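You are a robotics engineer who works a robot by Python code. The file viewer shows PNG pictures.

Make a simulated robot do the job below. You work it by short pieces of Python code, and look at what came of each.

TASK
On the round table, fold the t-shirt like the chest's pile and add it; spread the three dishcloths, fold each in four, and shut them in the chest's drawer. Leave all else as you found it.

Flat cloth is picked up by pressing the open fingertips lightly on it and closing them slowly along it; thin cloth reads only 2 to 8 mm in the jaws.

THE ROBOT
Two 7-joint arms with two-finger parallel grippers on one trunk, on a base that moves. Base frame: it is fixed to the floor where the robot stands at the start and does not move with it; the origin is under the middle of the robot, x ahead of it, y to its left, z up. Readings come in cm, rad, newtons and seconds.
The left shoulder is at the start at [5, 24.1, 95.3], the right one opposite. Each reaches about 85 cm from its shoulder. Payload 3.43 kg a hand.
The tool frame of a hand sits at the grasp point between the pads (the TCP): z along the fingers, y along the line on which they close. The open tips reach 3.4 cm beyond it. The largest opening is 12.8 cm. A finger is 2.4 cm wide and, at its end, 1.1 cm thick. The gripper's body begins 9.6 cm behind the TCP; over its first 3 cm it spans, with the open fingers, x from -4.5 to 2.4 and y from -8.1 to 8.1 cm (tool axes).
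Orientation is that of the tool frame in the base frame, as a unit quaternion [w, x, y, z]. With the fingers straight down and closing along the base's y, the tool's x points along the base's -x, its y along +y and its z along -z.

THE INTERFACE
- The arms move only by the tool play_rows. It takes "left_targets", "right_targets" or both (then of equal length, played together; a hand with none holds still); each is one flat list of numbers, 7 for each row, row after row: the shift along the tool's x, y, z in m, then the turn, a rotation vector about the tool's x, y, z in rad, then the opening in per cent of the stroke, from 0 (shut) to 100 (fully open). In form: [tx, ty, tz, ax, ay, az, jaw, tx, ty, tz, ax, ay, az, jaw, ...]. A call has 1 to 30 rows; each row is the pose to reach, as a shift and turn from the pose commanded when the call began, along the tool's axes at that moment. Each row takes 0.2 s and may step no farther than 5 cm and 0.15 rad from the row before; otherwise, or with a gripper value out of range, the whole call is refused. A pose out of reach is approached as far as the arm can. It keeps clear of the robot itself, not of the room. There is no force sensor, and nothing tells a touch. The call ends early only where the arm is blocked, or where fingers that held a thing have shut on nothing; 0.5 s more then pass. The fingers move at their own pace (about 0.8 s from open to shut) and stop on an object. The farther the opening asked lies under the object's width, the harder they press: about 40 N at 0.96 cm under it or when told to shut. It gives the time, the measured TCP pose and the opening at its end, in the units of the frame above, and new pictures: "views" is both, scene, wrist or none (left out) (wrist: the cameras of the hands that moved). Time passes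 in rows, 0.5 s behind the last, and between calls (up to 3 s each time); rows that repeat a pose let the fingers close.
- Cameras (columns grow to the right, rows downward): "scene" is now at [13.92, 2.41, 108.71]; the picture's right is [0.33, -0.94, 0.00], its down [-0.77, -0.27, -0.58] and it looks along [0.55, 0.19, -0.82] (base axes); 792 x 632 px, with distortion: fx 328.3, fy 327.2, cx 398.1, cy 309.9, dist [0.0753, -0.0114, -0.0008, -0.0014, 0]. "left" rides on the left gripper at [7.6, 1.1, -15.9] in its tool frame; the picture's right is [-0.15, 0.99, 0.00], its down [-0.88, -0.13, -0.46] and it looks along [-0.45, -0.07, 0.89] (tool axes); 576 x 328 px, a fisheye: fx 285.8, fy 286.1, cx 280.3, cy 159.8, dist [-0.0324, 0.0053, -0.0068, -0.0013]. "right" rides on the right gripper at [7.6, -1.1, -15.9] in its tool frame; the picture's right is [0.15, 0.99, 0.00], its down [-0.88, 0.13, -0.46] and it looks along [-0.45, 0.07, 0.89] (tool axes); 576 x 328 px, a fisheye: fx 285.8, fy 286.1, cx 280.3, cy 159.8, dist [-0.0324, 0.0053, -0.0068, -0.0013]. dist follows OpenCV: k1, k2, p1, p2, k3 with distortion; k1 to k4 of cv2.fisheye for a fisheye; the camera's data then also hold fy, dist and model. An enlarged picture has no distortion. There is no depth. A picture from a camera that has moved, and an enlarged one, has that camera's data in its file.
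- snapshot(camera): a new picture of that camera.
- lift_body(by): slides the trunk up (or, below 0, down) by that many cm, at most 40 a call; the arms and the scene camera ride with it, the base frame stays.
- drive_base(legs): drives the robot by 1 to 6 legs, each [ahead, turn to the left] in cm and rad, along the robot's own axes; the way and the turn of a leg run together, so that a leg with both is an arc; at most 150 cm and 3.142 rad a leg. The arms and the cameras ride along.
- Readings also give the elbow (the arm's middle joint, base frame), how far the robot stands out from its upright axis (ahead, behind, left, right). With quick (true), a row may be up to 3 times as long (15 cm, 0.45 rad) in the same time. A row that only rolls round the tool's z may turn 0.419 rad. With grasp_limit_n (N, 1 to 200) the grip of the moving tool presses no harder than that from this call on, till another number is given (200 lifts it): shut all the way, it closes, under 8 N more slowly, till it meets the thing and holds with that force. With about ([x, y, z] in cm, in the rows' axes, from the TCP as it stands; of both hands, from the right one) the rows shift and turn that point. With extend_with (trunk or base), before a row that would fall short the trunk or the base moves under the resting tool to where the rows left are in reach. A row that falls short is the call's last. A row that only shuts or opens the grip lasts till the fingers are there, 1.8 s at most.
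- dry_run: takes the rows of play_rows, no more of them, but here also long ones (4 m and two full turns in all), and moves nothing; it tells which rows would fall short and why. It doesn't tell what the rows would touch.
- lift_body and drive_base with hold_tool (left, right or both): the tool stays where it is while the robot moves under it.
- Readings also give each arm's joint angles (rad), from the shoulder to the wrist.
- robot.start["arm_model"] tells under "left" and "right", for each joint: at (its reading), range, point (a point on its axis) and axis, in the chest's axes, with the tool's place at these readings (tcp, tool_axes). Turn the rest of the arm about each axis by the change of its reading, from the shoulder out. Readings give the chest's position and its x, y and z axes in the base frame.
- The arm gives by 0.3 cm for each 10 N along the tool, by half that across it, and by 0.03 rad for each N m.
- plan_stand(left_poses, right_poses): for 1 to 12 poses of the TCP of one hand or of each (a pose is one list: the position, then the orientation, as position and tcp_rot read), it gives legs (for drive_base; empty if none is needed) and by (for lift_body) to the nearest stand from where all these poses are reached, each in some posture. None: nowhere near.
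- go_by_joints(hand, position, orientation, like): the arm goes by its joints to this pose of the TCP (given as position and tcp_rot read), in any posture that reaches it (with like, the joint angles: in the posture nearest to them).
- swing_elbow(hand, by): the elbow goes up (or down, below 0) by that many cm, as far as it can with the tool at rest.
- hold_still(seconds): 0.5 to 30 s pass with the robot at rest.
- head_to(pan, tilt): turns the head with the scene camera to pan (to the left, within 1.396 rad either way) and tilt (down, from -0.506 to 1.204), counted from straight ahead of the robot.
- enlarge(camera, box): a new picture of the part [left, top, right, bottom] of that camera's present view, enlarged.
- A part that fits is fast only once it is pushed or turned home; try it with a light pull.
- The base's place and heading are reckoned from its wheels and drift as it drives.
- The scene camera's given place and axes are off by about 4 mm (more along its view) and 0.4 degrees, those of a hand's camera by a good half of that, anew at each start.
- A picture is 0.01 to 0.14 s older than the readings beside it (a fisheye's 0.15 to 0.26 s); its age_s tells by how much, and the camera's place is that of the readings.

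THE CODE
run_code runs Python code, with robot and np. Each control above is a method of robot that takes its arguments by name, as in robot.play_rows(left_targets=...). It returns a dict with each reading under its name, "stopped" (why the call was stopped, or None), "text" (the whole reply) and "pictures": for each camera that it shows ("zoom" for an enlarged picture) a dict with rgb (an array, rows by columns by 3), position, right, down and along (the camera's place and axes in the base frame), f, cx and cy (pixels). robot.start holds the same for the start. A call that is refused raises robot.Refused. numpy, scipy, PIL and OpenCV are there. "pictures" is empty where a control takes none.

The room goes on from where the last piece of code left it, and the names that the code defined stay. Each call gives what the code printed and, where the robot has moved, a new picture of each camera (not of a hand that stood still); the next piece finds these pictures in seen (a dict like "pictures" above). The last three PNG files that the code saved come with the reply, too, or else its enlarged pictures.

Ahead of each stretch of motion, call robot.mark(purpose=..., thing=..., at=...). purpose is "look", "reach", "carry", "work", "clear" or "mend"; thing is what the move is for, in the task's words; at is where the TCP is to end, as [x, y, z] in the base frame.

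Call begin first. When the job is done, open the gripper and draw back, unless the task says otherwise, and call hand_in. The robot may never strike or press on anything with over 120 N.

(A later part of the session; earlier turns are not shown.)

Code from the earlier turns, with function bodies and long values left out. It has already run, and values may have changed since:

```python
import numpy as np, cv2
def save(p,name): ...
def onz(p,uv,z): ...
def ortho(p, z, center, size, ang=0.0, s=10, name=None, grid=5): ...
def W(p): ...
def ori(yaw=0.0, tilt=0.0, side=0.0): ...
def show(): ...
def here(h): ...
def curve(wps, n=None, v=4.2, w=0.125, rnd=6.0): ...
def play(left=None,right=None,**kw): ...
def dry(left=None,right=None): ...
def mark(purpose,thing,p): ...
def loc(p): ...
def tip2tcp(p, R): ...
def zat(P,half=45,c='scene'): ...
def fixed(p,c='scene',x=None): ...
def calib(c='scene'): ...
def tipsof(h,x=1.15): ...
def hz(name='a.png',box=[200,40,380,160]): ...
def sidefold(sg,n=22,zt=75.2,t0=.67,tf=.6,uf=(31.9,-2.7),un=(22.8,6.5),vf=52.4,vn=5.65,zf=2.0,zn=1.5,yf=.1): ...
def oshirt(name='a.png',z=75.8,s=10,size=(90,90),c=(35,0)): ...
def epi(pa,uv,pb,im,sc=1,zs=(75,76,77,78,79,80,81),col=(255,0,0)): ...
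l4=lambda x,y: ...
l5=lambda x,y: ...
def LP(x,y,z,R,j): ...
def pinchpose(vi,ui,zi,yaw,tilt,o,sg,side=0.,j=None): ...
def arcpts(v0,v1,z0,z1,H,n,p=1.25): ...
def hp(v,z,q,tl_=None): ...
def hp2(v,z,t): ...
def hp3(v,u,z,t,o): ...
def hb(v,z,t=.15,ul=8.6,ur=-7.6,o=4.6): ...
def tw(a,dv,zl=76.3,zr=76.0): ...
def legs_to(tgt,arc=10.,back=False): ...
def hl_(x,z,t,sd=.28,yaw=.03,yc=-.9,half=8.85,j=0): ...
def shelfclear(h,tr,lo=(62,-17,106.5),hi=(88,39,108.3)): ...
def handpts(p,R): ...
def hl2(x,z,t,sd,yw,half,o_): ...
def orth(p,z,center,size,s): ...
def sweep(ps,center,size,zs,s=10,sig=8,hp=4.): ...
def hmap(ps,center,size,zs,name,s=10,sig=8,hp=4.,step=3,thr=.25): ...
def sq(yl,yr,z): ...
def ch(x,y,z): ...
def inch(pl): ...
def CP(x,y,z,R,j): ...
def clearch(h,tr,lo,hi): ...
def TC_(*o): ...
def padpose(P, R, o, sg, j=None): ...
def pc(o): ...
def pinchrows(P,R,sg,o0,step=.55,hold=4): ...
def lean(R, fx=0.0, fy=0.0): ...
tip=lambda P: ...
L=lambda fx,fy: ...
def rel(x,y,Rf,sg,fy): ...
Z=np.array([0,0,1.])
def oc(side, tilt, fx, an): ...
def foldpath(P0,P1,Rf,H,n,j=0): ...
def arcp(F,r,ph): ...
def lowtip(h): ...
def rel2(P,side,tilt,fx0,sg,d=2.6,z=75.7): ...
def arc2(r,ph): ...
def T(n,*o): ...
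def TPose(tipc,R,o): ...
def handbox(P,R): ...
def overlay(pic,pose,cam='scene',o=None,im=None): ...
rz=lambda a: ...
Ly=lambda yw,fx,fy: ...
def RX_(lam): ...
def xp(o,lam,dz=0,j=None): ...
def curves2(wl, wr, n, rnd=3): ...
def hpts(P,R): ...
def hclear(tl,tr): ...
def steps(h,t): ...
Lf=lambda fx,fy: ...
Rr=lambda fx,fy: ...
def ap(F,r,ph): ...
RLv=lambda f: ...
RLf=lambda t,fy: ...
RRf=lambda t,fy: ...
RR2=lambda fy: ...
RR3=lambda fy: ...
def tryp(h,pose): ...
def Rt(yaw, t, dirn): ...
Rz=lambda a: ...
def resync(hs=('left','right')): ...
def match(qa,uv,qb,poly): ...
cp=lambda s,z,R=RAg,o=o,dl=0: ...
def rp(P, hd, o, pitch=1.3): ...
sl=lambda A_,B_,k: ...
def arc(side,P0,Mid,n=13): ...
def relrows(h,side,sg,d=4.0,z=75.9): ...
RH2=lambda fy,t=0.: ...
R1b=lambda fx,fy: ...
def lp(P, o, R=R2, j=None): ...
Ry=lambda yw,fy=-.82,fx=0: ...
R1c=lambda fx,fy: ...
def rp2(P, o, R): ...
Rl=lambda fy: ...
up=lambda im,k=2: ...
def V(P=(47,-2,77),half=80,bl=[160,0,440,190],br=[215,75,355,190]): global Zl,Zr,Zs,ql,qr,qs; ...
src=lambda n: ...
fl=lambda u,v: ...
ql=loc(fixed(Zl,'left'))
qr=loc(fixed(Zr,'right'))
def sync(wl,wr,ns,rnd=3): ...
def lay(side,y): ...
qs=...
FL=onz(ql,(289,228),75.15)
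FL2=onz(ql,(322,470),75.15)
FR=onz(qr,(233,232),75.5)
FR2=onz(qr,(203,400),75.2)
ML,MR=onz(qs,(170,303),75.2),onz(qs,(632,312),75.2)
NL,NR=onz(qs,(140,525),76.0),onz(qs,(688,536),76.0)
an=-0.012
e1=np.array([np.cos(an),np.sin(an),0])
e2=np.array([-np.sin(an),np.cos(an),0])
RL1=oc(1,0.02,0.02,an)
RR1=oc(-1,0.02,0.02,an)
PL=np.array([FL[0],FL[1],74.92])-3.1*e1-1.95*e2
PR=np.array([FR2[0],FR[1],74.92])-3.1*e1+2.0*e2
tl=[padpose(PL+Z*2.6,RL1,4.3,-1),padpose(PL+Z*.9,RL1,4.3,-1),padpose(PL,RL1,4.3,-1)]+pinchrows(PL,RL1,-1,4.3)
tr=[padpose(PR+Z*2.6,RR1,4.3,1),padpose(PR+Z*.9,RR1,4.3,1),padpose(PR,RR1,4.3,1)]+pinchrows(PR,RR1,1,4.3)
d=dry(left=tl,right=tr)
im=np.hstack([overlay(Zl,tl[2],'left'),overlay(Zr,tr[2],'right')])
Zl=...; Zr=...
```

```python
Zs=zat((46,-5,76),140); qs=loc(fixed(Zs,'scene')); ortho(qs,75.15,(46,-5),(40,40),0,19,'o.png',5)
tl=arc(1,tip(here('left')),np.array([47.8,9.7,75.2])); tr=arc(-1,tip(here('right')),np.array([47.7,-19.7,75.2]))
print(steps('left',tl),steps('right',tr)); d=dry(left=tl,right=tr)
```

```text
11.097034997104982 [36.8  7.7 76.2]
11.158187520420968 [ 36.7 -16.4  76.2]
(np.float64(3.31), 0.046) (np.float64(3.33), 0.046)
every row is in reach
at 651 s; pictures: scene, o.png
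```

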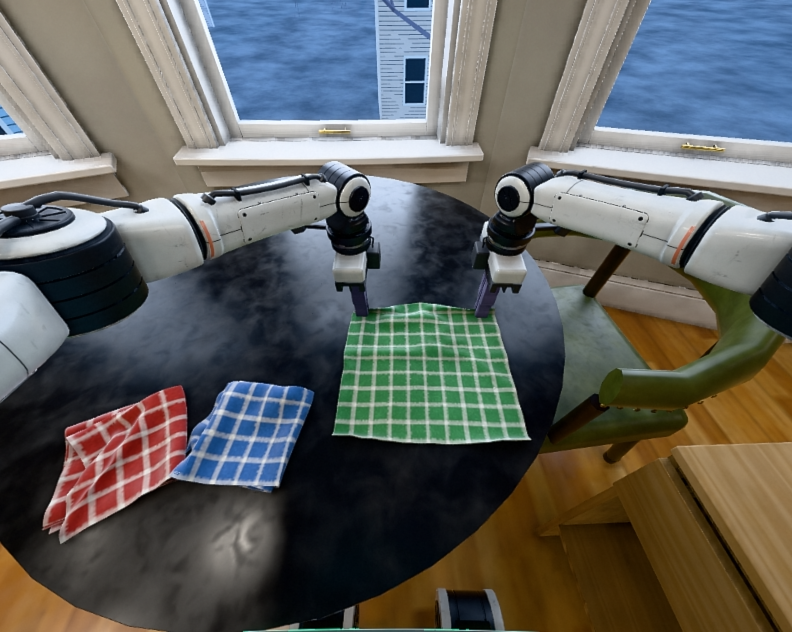

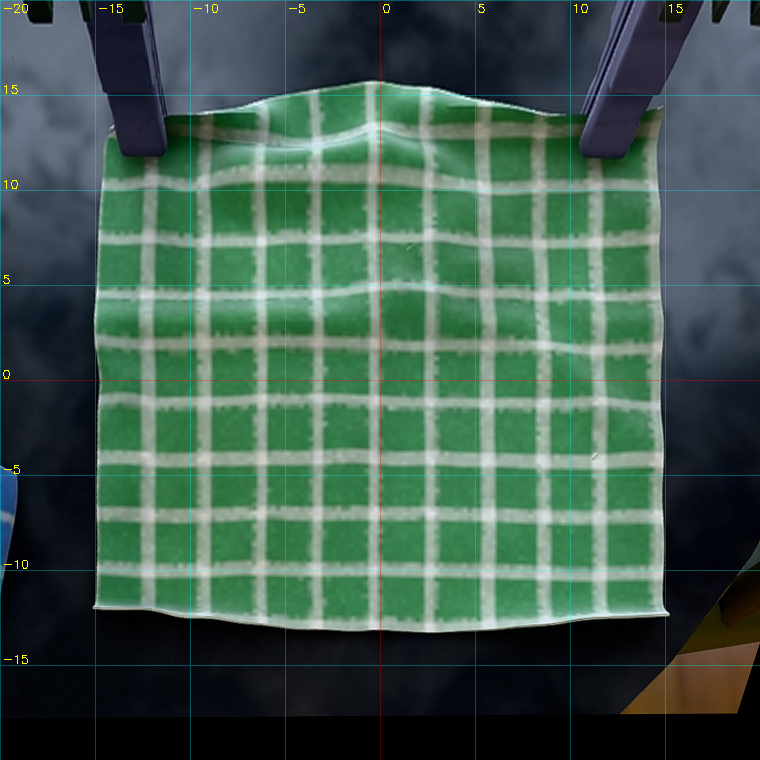

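```python
tl=arc(1,tip(here('left')),np.array([47.7,9.7,75.2])); tr=arc(-1,tip(here('right')),np.array([47.55,-19.7,75.2]))
n=len(tl); tl=[(p+[0,.1*min(1,2*(i+1)/n),0],R,j) for i,(p,R,j) in enumerate(tl)]; tr=[(p+[0,-.75*min(1,2*(i+1)/n),0],R,j) for i,(p,R,j) in enumerate(tr)]
d=dry(left=tl,right=tr)
if 'every row' in d['text']:
    mark('work','green dishcloth first fold',tl[-1][0]); r=play(left=tl,right=tr); show()
    Zs=zat((40,-5,76),130); qs=loc(fixed(Zs,'scene')); ortho(qs,75.3,(40,-5),(40,26),0,22,'o.png',5)
    Zl,Zr=hz('h.png',[170,40,410,220])
```

```text
11.197027797191376 [36.6  7.7 76.2]
11.308176720550573 [ 36.4 -16.4  76.2]
every row is in reach
left loc [35.308  7.928 79.37 ] err [-0.016  0.026  0.04 ] rerr 0.003 open 0.23 q [1.396, 0.517, -1.869, 2.295, 0.801, -1.473, 0.305] elb [ 32.076  37.653 107.2  ]
right loc [ 34.989 -17.122  79.35 ] err [-0.136  0.152  0.02 ] rerr 0.009 open 0.23 q [1.316, 0.894, -1.826, 2.433, 0.712, -1.407, 0.106] elb [ 24.778 -47.135 106.8  ]
t 654.8 rob [ 5.8   35.4    1.162] chest z 112.57 out [39.0, 28.0, 44.0, 54.0]
at 655 s; pictures: scene, right, left, o.png, h.png
```

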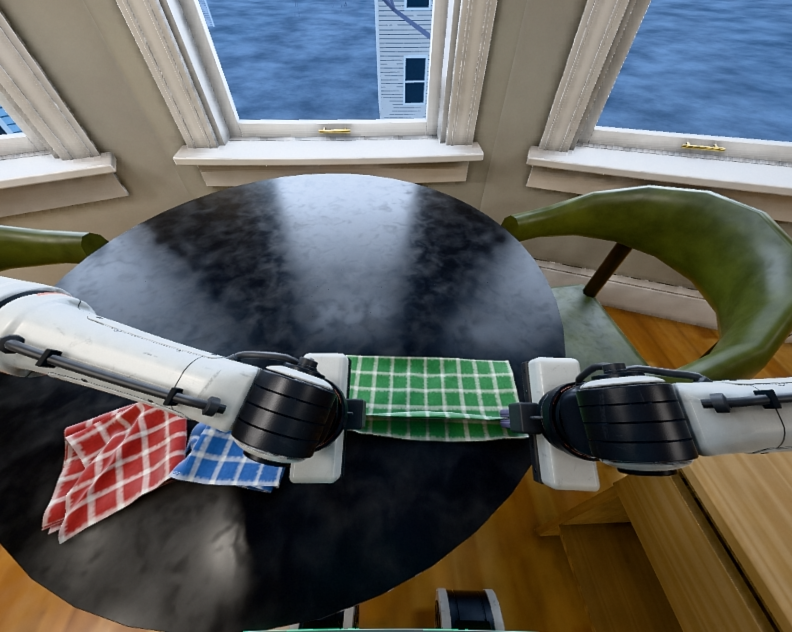

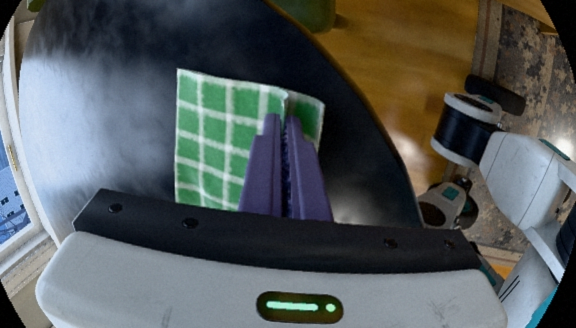

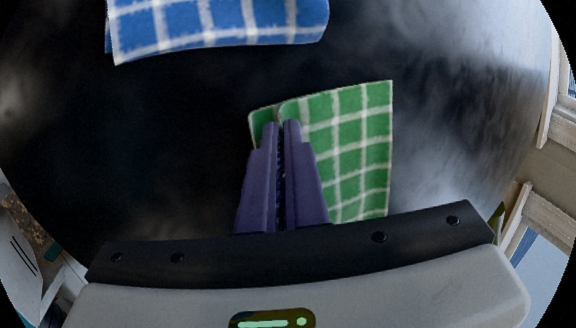

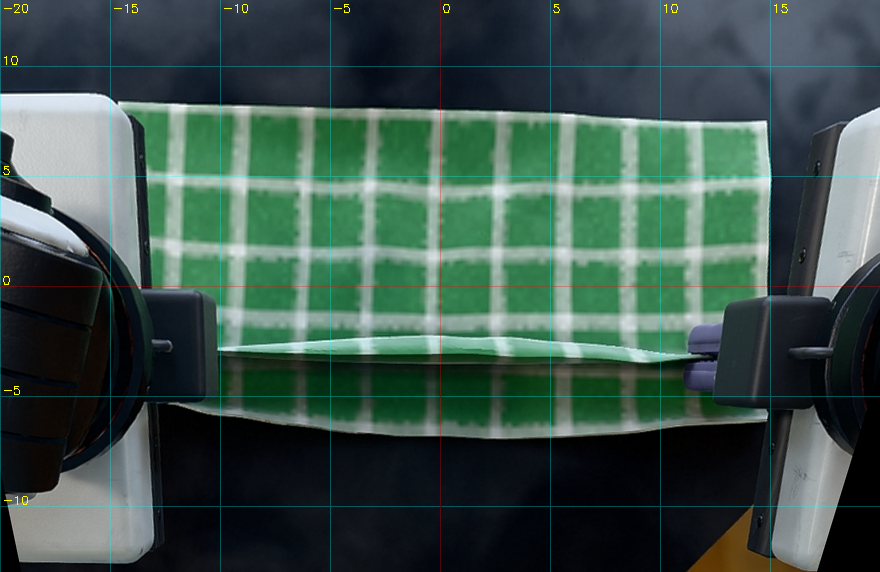

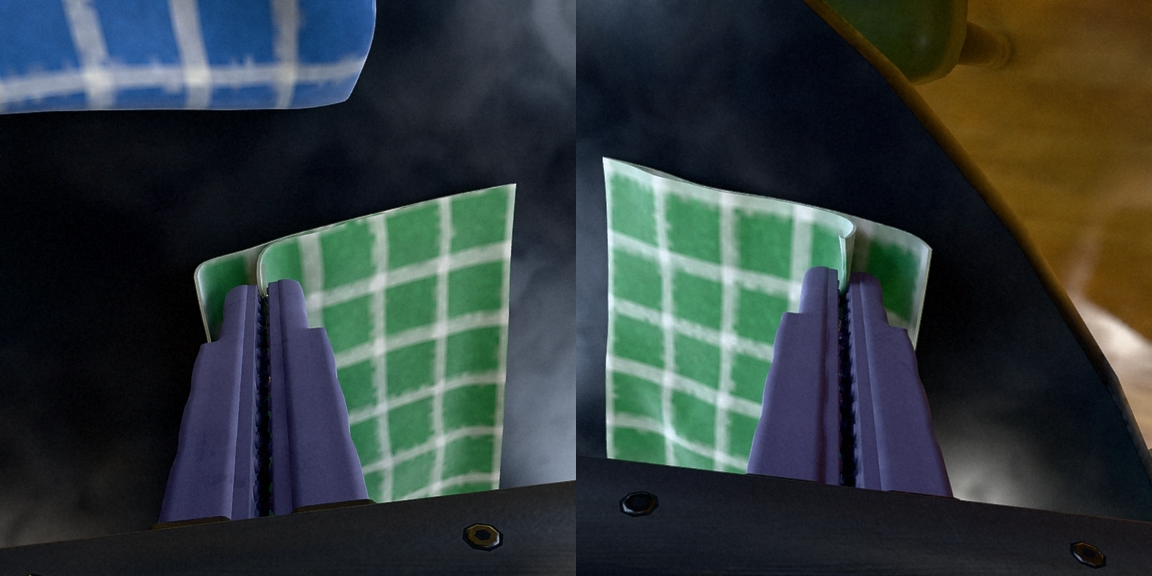

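```python
tl=relrows('left',1,1,d=4.4); tr=relrows('right',-1,-1,d=4.4)
tl.append(TPose(tip(tl[-1])+[-.6,.3,2.0],oc(1,.05,0,an),3.4)); tr.append(TPose(tip(tr[-1])+[-.6,-.3,2.0],oc(-1,.05,0,an),3.4))
print(steps('left',tl),steps('right',tr)); d=dry(left=tl,right=tr)
if 'every row' in d['text']:
    mark('clear','green dishcloth',tl[-1][0]); r=play(left=tl,right=tr); show()
    Zs=zat((40,-5,76),130); qs=loc(fixed(Zs,'scene')); ortho(qs,75.3,(40,-5),(40,26),0,22,'o.png',5)
    Zl,Zr=hz('h.png',[170,40,410,220])
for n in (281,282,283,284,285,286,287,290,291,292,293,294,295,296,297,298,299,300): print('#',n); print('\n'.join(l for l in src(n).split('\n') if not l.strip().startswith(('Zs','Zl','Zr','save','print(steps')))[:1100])
```

```text
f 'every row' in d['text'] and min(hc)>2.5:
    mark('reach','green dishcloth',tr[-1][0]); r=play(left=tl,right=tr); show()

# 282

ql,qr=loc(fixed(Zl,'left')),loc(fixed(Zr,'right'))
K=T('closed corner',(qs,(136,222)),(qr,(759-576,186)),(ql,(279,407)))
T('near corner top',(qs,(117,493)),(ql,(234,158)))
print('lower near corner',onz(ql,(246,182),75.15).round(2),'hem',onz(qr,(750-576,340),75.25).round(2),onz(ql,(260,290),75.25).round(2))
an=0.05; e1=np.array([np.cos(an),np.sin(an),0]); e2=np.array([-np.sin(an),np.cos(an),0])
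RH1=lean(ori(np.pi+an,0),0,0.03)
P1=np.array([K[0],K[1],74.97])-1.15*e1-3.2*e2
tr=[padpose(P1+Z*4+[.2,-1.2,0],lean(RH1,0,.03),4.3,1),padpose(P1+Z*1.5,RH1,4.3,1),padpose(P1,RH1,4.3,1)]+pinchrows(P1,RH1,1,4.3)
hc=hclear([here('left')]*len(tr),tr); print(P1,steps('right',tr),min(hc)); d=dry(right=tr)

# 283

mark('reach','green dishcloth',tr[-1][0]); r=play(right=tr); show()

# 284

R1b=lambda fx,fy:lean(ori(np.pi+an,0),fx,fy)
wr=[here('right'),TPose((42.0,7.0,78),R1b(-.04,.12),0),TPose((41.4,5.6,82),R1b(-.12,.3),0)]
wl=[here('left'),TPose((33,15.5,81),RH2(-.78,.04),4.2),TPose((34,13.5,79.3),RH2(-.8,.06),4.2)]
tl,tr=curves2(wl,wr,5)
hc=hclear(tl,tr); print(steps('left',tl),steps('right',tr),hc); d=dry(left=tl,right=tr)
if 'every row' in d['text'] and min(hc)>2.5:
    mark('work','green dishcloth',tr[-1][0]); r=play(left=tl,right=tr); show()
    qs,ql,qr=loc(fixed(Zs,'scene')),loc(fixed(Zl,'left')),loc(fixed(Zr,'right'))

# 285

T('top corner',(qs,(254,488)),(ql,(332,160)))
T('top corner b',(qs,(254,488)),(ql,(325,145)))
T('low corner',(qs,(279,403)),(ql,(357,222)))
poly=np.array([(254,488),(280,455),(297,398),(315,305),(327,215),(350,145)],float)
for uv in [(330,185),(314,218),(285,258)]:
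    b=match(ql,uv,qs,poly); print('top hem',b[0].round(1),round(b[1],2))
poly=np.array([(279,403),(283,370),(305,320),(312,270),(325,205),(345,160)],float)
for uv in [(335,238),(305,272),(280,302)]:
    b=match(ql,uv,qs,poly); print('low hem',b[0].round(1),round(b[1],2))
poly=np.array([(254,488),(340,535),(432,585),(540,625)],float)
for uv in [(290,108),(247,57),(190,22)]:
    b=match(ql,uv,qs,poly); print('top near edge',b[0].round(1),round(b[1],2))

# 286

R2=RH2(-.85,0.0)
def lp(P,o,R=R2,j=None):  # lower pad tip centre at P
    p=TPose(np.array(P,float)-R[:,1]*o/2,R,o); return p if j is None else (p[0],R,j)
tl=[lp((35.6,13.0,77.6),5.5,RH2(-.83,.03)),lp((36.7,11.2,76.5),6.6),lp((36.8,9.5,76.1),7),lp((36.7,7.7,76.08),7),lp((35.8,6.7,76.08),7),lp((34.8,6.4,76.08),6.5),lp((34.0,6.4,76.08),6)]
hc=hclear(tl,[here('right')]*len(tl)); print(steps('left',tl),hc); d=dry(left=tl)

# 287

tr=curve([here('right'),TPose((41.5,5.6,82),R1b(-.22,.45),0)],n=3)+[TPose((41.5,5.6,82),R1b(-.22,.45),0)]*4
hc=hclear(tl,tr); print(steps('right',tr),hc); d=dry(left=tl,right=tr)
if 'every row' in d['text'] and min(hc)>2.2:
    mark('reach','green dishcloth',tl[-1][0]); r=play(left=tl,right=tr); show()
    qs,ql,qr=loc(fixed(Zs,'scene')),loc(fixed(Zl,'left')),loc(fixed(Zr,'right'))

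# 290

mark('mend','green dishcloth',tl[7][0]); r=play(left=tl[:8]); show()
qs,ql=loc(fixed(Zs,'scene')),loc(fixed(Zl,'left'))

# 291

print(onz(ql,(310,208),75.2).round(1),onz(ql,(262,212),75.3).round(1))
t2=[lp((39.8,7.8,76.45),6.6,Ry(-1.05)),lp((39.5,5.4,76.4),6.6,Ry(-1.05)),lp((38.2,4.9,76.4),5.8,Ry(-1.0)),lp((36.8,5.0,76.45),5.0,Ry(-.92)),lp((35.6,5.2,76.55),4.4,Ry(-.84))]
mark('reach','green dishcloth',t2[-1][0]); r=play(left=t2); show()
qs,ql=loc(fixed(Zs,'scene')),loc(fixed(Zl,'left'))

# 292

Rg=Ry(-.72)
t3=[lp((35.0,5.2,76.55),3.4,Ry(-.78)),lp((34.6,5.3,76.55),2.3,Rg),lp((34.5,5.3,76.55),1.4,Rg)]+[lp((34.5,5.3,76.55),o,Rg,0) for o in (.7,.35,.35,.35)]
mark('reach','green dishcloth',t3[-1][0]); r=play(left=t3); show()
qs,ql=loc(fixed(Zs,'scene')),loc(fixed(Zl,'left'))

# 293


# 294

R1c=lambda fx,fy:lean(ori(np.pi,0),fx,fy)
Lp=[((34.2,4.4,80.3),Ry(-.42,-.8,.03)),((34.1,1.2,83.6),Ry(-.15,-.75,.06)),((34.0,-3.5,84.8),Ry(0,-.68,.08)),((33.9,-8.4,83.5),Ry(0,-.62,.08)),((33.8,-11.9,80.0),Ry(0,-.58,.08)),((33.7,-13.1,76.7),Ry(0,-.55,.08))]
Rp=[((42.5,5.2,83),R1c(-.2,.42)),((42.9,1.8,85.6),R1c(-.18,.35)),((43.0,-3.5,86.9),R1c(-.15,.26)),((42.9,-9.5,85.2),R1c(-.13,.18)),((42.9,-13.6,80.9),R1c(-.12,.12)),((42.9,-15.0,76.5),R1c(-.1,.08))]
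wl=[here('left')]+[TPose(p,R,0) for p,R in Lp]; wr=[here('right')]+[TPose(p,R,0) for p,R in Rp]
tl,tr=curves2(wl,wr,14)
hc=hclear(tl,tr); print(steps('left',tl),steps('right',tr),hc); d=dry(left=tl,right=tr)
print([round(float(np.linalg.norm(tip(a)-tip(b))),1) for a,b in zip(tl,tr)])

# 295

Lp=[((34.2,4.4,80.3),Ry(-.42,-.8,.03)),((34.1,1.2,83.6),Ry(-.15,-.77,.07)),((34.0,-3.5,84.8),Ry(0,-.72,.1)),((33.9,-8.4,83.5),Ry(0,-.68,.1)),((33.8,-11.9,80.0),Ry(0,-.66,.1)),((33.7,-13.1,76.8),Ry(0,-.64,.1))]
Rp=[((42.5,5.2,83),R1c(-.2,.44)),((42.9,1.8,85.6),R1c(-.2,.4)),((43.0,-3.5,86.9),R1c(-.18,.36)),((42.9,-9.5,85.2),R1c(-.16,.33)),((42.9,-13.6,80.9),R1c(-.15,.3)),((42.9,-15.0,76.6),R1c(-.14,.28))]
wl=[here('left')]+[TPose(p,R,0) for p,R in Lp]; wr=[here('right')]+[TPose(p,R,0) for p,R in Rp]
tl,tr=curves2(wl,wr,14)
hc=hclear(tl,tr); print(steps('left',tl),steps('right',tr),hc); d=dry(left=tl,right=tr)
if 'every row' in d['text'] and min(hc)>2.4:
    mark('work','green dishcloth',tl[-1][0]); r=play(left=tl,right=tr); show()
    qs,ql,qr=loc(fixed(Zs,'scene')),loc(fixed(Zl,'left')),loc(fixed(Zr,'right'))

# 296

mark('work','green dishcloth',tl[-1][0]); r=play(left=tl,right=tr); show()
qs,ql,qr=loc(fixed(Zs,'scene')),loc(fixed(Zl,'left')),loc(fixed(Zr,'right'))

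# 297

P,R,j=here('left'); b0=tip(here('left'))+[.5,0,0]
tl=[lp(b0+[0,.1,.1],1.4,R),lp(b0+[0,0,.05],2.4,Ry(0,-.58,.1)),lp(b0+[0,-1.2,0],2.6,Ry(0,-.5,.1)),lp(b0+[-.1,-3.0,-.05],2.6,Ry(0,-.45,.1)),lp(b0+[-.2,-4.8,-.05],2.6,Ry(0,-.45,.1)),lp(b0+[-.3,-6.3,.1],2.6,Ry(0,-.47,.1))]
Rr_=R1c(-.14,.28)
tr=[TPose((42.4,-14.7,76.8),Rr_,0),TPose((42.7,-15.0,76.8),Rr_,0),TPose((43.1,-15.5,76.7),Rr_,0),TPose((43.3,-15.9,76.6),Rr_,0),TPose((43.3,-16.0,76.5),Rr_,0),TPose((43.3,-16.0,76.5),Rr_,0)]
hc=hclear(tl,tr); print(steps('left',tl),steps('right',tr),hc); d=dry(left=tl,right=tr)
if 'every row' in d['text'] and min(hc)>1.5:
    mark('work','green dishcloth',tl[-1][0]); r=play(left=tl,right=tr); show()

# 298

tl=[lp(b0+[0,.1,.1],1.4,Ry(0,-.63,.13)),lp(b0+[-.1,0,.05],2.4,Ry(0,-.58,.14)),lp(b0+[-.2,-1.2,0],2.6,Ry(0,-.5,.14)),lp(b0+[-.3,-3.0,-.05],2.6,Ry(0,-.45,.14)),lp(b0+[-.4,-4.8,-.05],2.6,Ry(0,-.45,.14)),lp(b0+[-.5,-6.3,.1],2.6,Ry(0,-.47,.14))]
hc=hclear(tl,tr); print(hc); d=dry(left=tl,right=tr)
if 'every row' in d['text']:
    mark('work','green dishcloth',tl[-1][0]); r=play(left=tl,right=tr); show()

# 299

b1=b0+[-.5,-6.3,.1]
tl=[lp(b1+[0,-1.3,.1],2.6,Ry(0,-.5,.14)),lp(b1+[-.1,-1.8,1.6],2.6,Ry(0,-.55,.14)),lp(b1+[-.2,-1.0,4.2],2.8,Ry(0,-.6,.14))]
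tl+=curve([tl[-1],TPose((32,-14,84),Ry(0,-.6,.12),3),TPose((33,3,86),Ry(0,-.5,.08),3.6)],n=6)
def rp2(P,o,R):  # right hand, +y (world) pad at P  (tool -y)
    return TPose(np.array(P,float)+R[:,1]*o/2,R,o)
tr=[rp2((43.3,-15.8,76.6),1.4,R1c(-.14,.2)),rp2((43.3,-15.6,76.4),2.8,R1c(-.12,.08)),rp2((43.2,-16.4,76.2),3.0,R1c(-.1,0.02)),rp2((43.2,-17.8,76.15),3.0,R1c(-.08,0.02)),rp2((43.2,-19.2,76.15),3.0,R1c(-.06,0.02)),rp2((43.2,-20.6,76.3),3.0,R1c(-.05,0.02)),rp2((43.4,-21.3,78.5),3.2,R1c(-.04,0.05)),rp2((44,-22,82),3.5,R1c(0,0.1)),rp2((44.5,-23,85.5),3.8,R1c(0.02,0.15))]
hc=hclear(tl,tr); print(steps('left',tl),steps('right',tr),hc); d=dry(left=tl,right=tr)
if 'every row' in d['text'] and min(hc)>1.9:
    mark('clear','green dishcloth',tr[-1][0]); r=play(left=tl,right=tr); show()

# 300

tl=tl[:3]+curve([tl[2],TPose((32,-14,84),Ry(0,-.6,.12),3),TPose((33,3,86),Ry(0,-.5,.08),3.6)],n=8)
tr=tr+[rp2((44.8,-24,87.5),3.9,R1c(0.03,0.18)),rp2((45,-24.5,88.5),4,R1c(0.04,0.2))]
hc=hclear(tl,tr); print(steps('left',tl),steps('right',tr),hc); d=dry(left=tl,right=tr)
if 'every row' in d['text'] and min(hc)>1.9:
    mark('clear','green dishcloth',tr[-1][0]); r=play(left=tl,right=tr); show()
at 657 s; pictures: scene, right, left, o.png, h.png
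```

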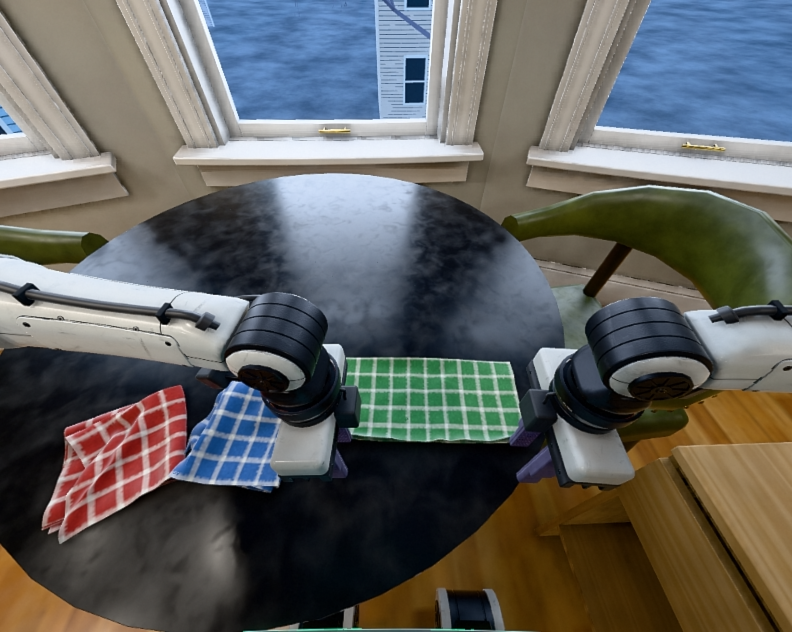

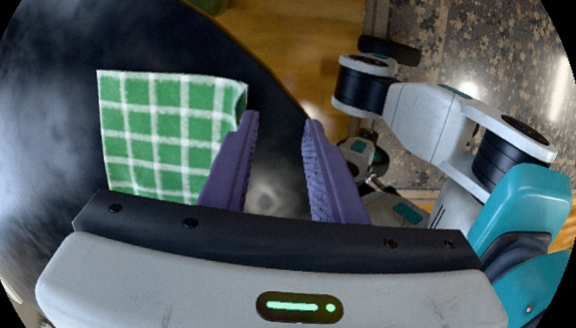

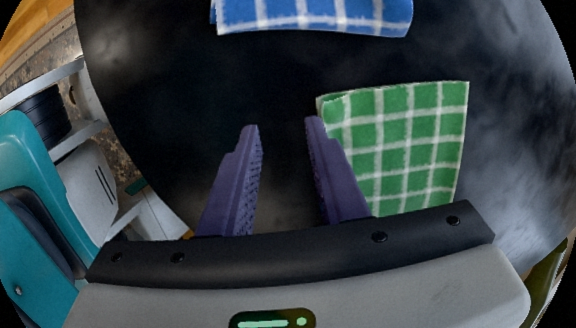

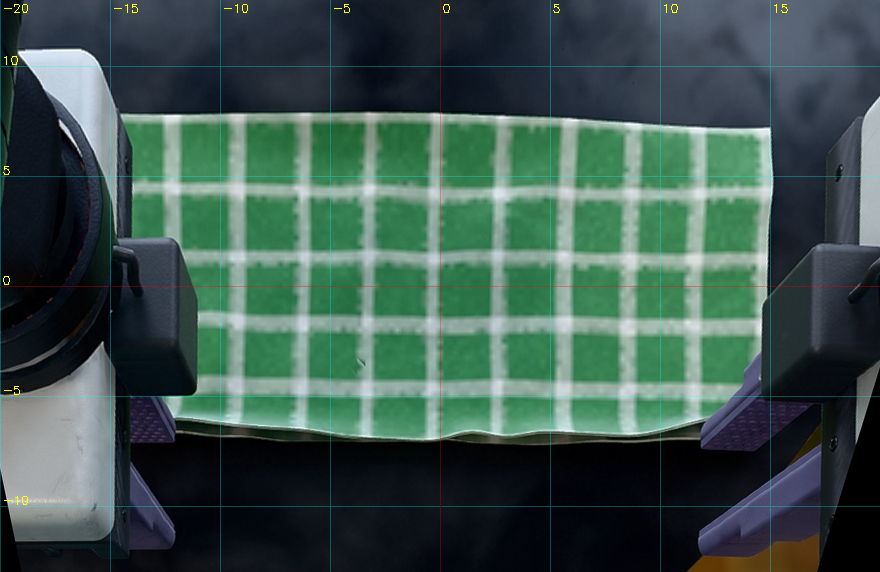

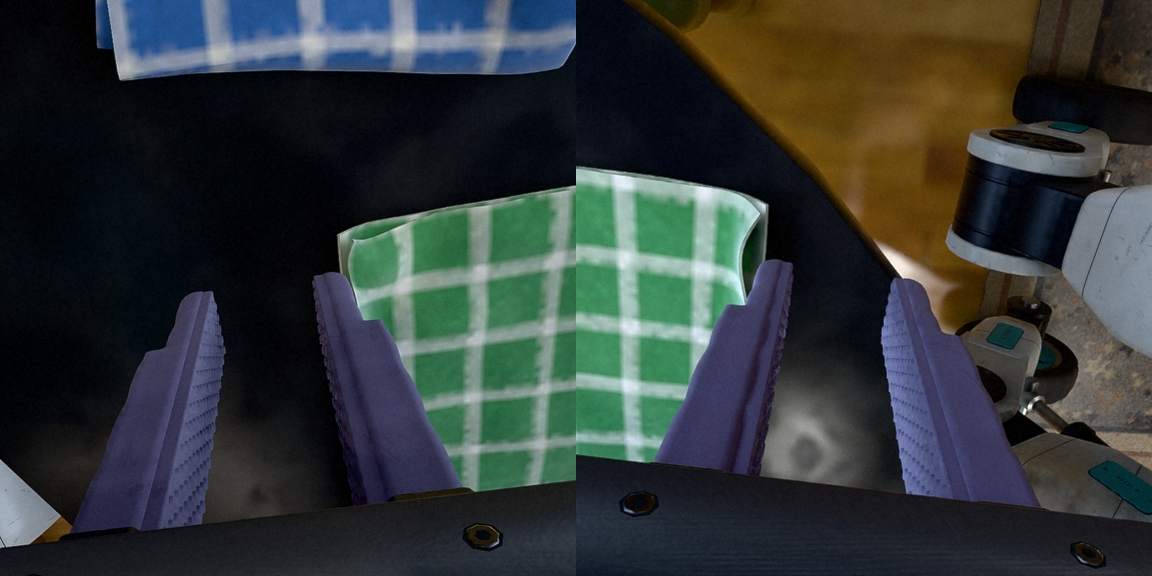

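```python
ql=loc(fixed(Zl,'left'))
print([onz(ql,(338,235),z).round(2) for z in (75.2,76,76.5)],[onz(ql,(353,240),z).round(2) for z in (76,76.5,77)],onz(ql,(480,205),75.3),onz(ql,(560,189),75.4))
Cn=np.array([33.3,10.0,74.95]); yw=-0.85; Rd=ori(yw,0); nd=Rd[:,1]; print(nd)
Pi=Cn+np.array([2.75,-2.45,0])
tl=curve([here('left'),padpose(Pi+Z*4.2+[-1.5,.8,0],ori(-1.15,0),5,1)[:0] or TPose((32.2,8.8,79.3),ori(-1.2,0),4.6),TPose((33.6,9.6,79),ori(2*yw-yw,0),5.2)],n=7)
print(steps('left',tl)); print(Rd[:,1])
```

```text
[array([33.11,  9.52, 75.2 ]), array([33.04,  9.79, 76.  ]), array([32.99,  9.95, 76.5 ])] [array([33.55,  9.52, 76.  ]), array([33.49,  9.69, 76.5 ]), array([33.43,  9.86, 77.  ])] [38.243  9.845 75.3  ] [40.994 10.001 75.4  ]
[0.751 0.66  0.   ]
(np.float64(0.87), 0.134)
[0.751 0.66  0.   ]
at 657 s; pictures: none, as the robot has not moved
```

```python
an=0.0; e1=np.array([1.,0,0]); e2=np.array([0,1.,0])
wl=[here('left'),TPose((29.5,9.5,80.5),ori(-1.0,0),4.0),TPose((29.3,11,81.5),lean(ori(-0.1,0),.08,0),4.6),TPose((29.5,12.5,81.5),lean(ori(0.785,0),.15,-.05),5.2)]
wr=[here('right'),TPose((35,-15,83),lean(ori(1.95,0),0,.05),4),TPose((44,-5,84),lean(ori(2.55,0),0,.08),4.3),TPose((46.8,7.8,80.5),lean(ori(np.pi,0),0,.05),4.3)]
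tl,tr=sync(wl,wr,[4,6,7])
hc=hclear(tl,tr); print(steps('left',tl),steps('right',tr),hc); d=dry(left=tl,right=tr)
```

```text
(np.float64(0.75), 0.151) (np.float64(2.24), 0.1) [15.2, 14.5, 13.9, 13.0, 11.9, 10.9, 10.0, 9.3, 8.8, 8.3, 7.5, 6.6, 5.8, 5.1, 4.6, 4.3, 4.1]
every row is in reach
at 657 s; pictures: scene
```

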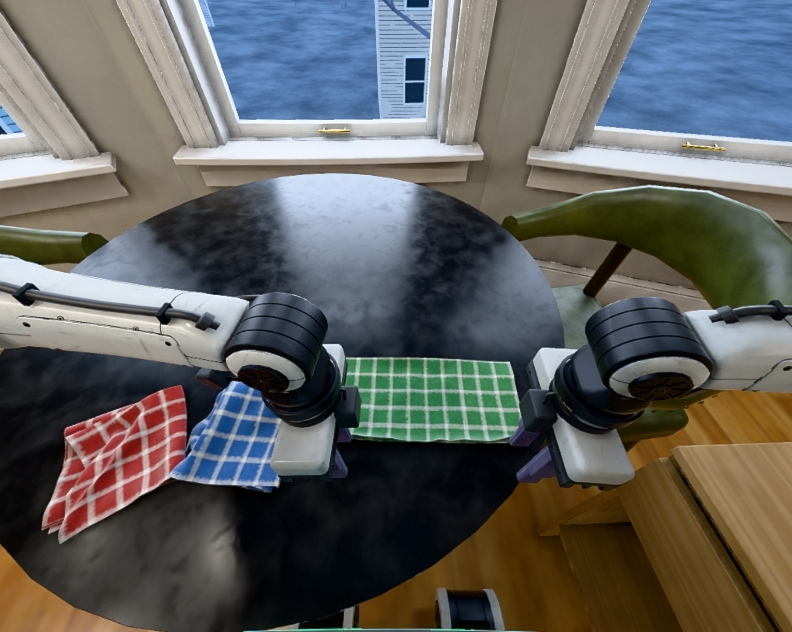

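```python
wl[-1]=TPose((29.8,12.5,81.5),lean(ori(0.785,0),.12,-.05),5.2)
tl,tr=sync(wl,wr,[4,7,7])
hc=hclear(tl,tr); print(steps('left',tl),steps('right',tr),min(hc)); d=dry(left=tl,right=tr)
if 'every row' in d['text'] and min(hc)>2.5 and steps('left',tl)[1]<.149:
    mark('reach','green dishcloth end',tr[-1][0]); r=play(left=tl,right=tr); show()
    V((40,5,76),70,bl=[190,20,390,220],br=[190,30,390,230])
```

```text
(np.float64(0.75), 0.146) (np.float64(1.95), 0.098) 3.4
every row is in reach
left loc [29.405 12.673 84.86 ] err [ 0.012  0.004 -0.011] rerr 0.004 open 5.29 q [1.349, 0.756, -1.539, 2.445, 1.253, -1.581, 2.466] elb [ 27.977  43.844 107.3  ]
right loc [46.851  7.698 83.93 ] err [0.051 0.068 0.034] rerr 0.007 open 4.16 q [1.496, -0.033, -1.632, 1.21, 1.538, -1.442, -1.89] elb [ 35.466 -21.242 110.   ]
t 661.1 rob [ 5.81  35.4    1.162] chest z 112.47 out [57.0, 28.0, 50.0, 29.0]
at 661 s; pictures: scene, right, left, a.png, b.png, c.png
```

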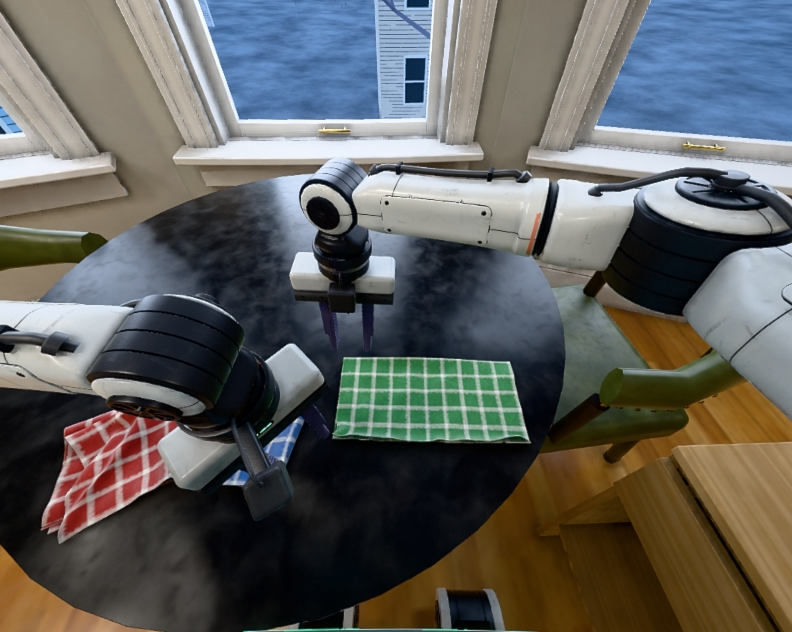

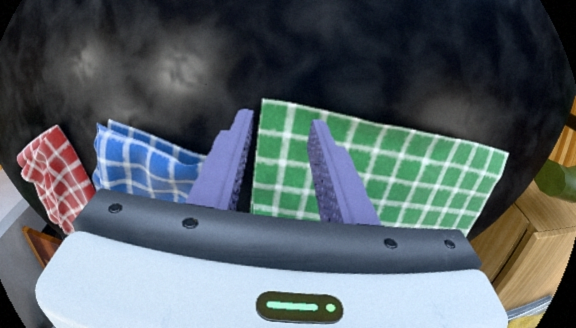

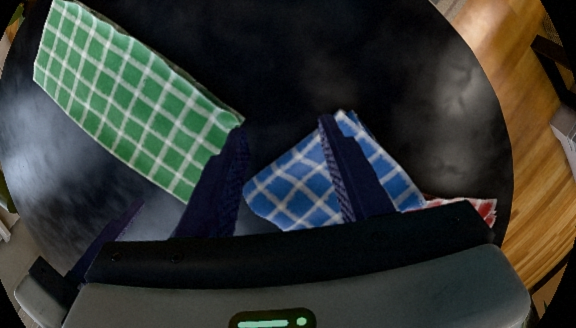

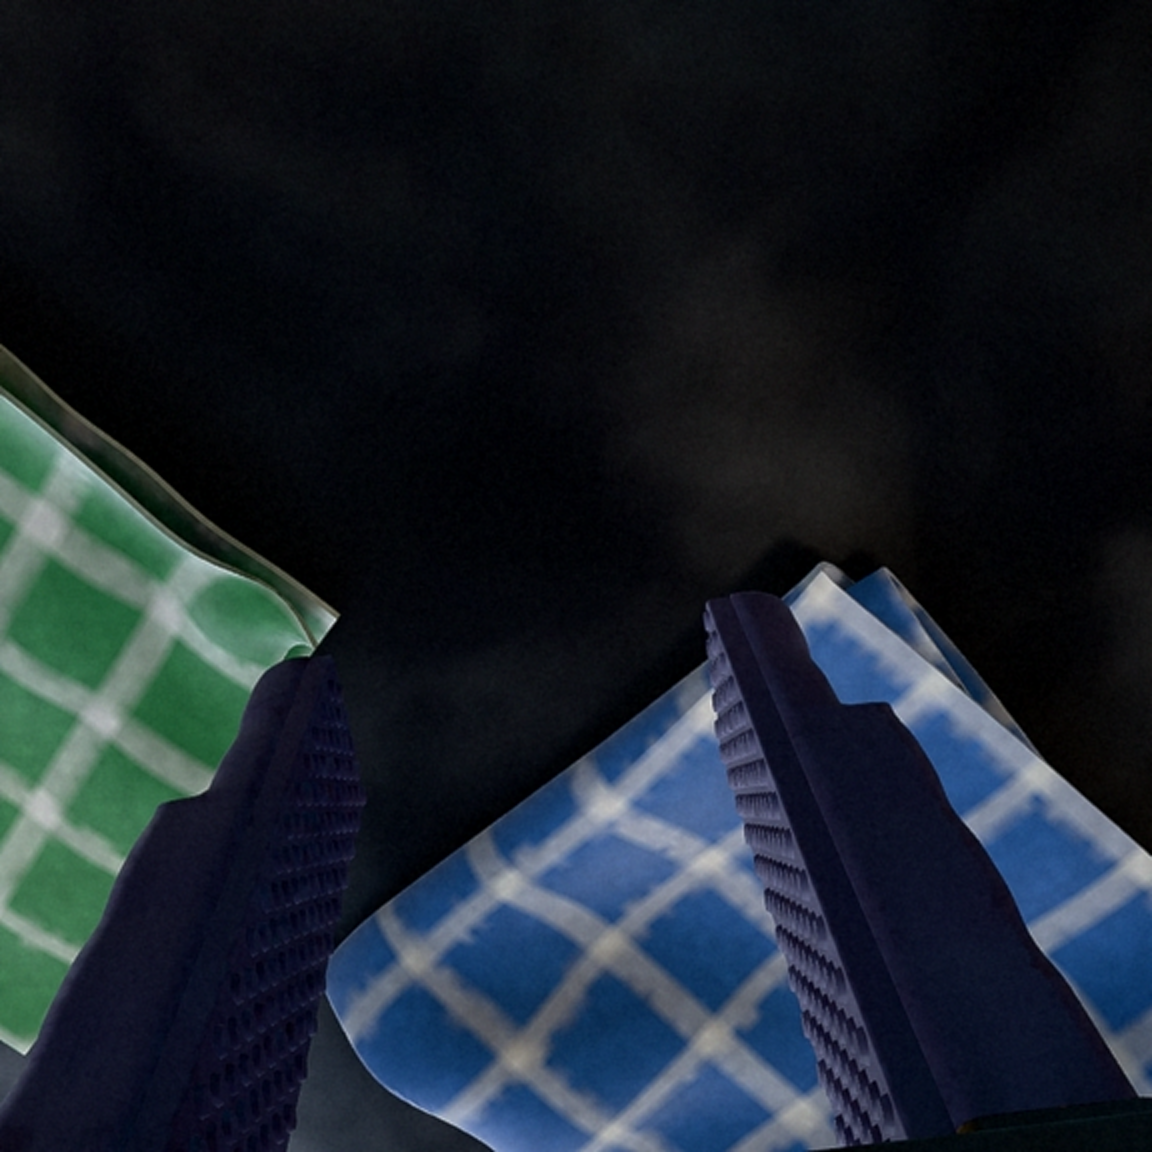

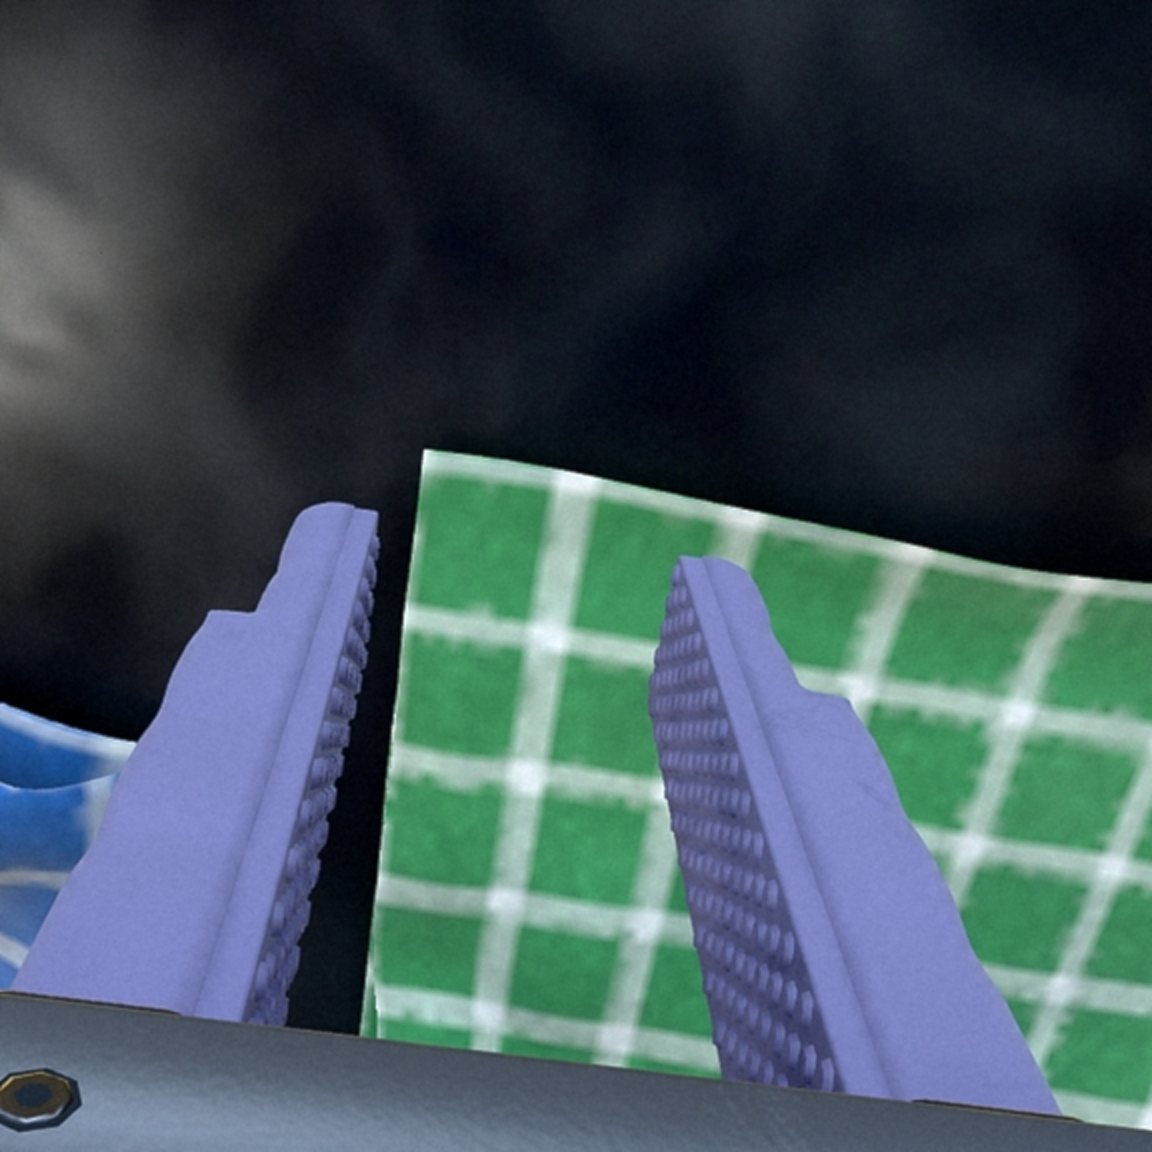

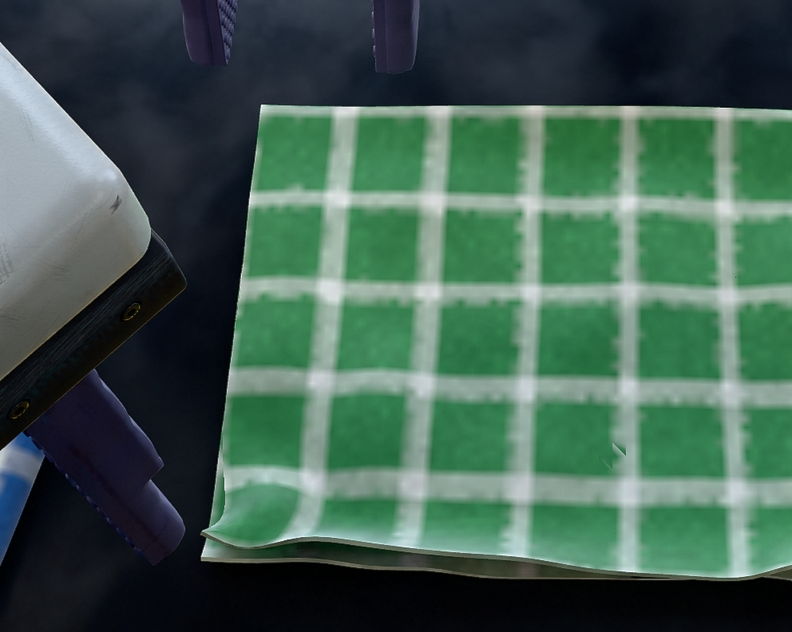

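```python
K=T('K',(qs,(261,105)),(qr,(212,225)),(ql,(12,527)))
Cl=T('low corner',(qs,(202,560)),(ql,(170,308)))
Ct=T('top corner',(qs,(203,533)),(ql,(159,325)))
RH1=lean(ori(np.pi,0),0,0.03)
P1=np.array([K[0],K[1],74.97])-1.25*e1-3.2*e2
tr=[padpose(P1+Z*3.2,lean(RH1,0,.01),4.3,1),padpose(P1+Z*1.2,RH1,4.3,1),padpose(P1,RH1,4.3,1)]+pinchrows(P1,RH1,1,4.3)
hc=hclear([here('left')]*len(tr),tr); print(P1,steps('right',tr),min(hc)); d=dry(right=tr)
save(up(overlay(Zr,tr[2],'right')),'a.png')
```

```text
K [47.57  9.89 75.39] [0.14, 0.08, 0.13]
low corner [33.38  9.88 75.18] [0.03, 0.03]
top corner [33.93  9.87 75.73] [0.01, 0.01]
[46.319  6.69  74.97 ] (np.float64(2.53), 0.01) 2.9
every row is in reach
at 661 s; pictures: scene, a.png
```

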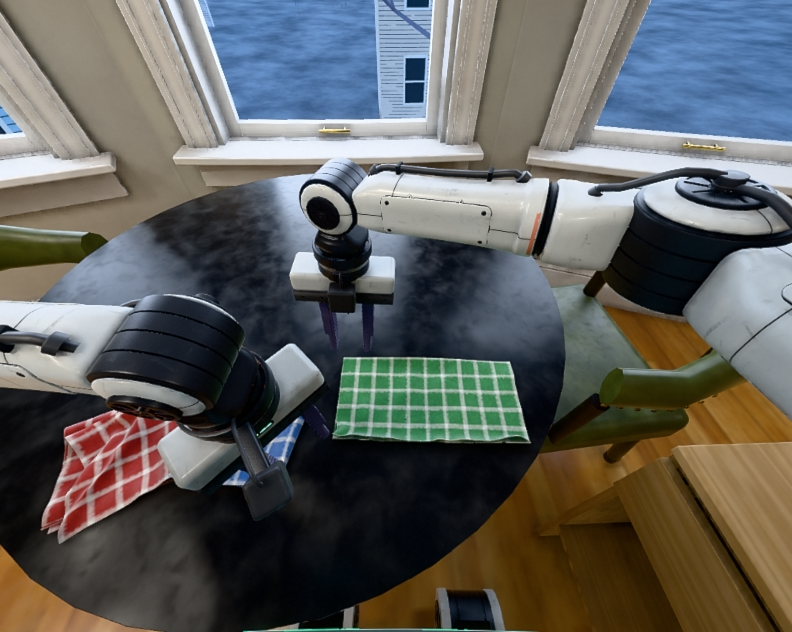

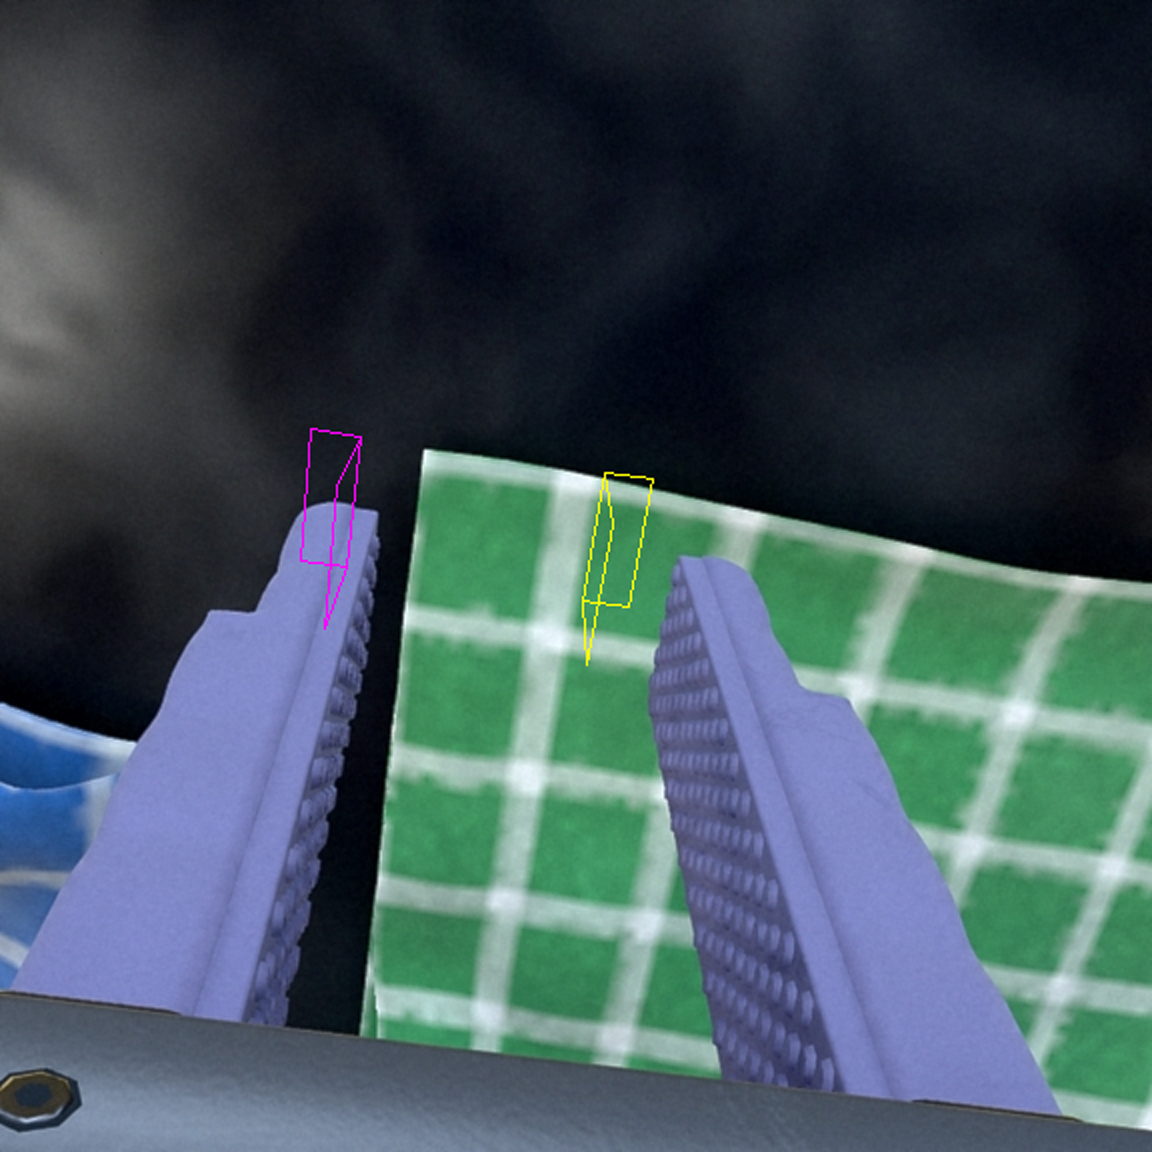

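```python
P1=P1-[.15,0,0]
tr=[padpose(P1+Z*3.2,lean(RH1,0,.01),4.3,1),padpose(P1+Z*1.2,RH1,4.3,1),padpose(P1,RH1,4.3,1)]+pinchrows(P1,RH1,1,4.3)
mark('work','green dishcloth end',tr[-1][0]); r=play(right=tr); show()
V((40,5,76),70,bl=[170,60,310,200],br=[200,50,380,230])
```

```text
left loc [29.396 12.669 84.86 ] err [-0.001  0.009 -0.011] rerr 0.003 open 5.29 q [1.349, 0.756, -1.539, 2.445, 1.253, -1.581, 2.464] elb [ 28.021  43.743 107.3  ]
right loc [46.243  6.835 78.64 ] err [0.074 0.147 0.269] rerr 0.005 open 0.48 q [1.419, -0.026, -1.702, 1.208, 1.485, -1.367, -1.888] elb [ 35.195 -21.371 107.5  ]
t 663.8 rob [ 5.8   35.4    1.162] chest z 112.48 out [57.0, 28.0, 50.0, 29.0]
at 664 s; pictures: scene, right, a.png, b.png, c.png
```

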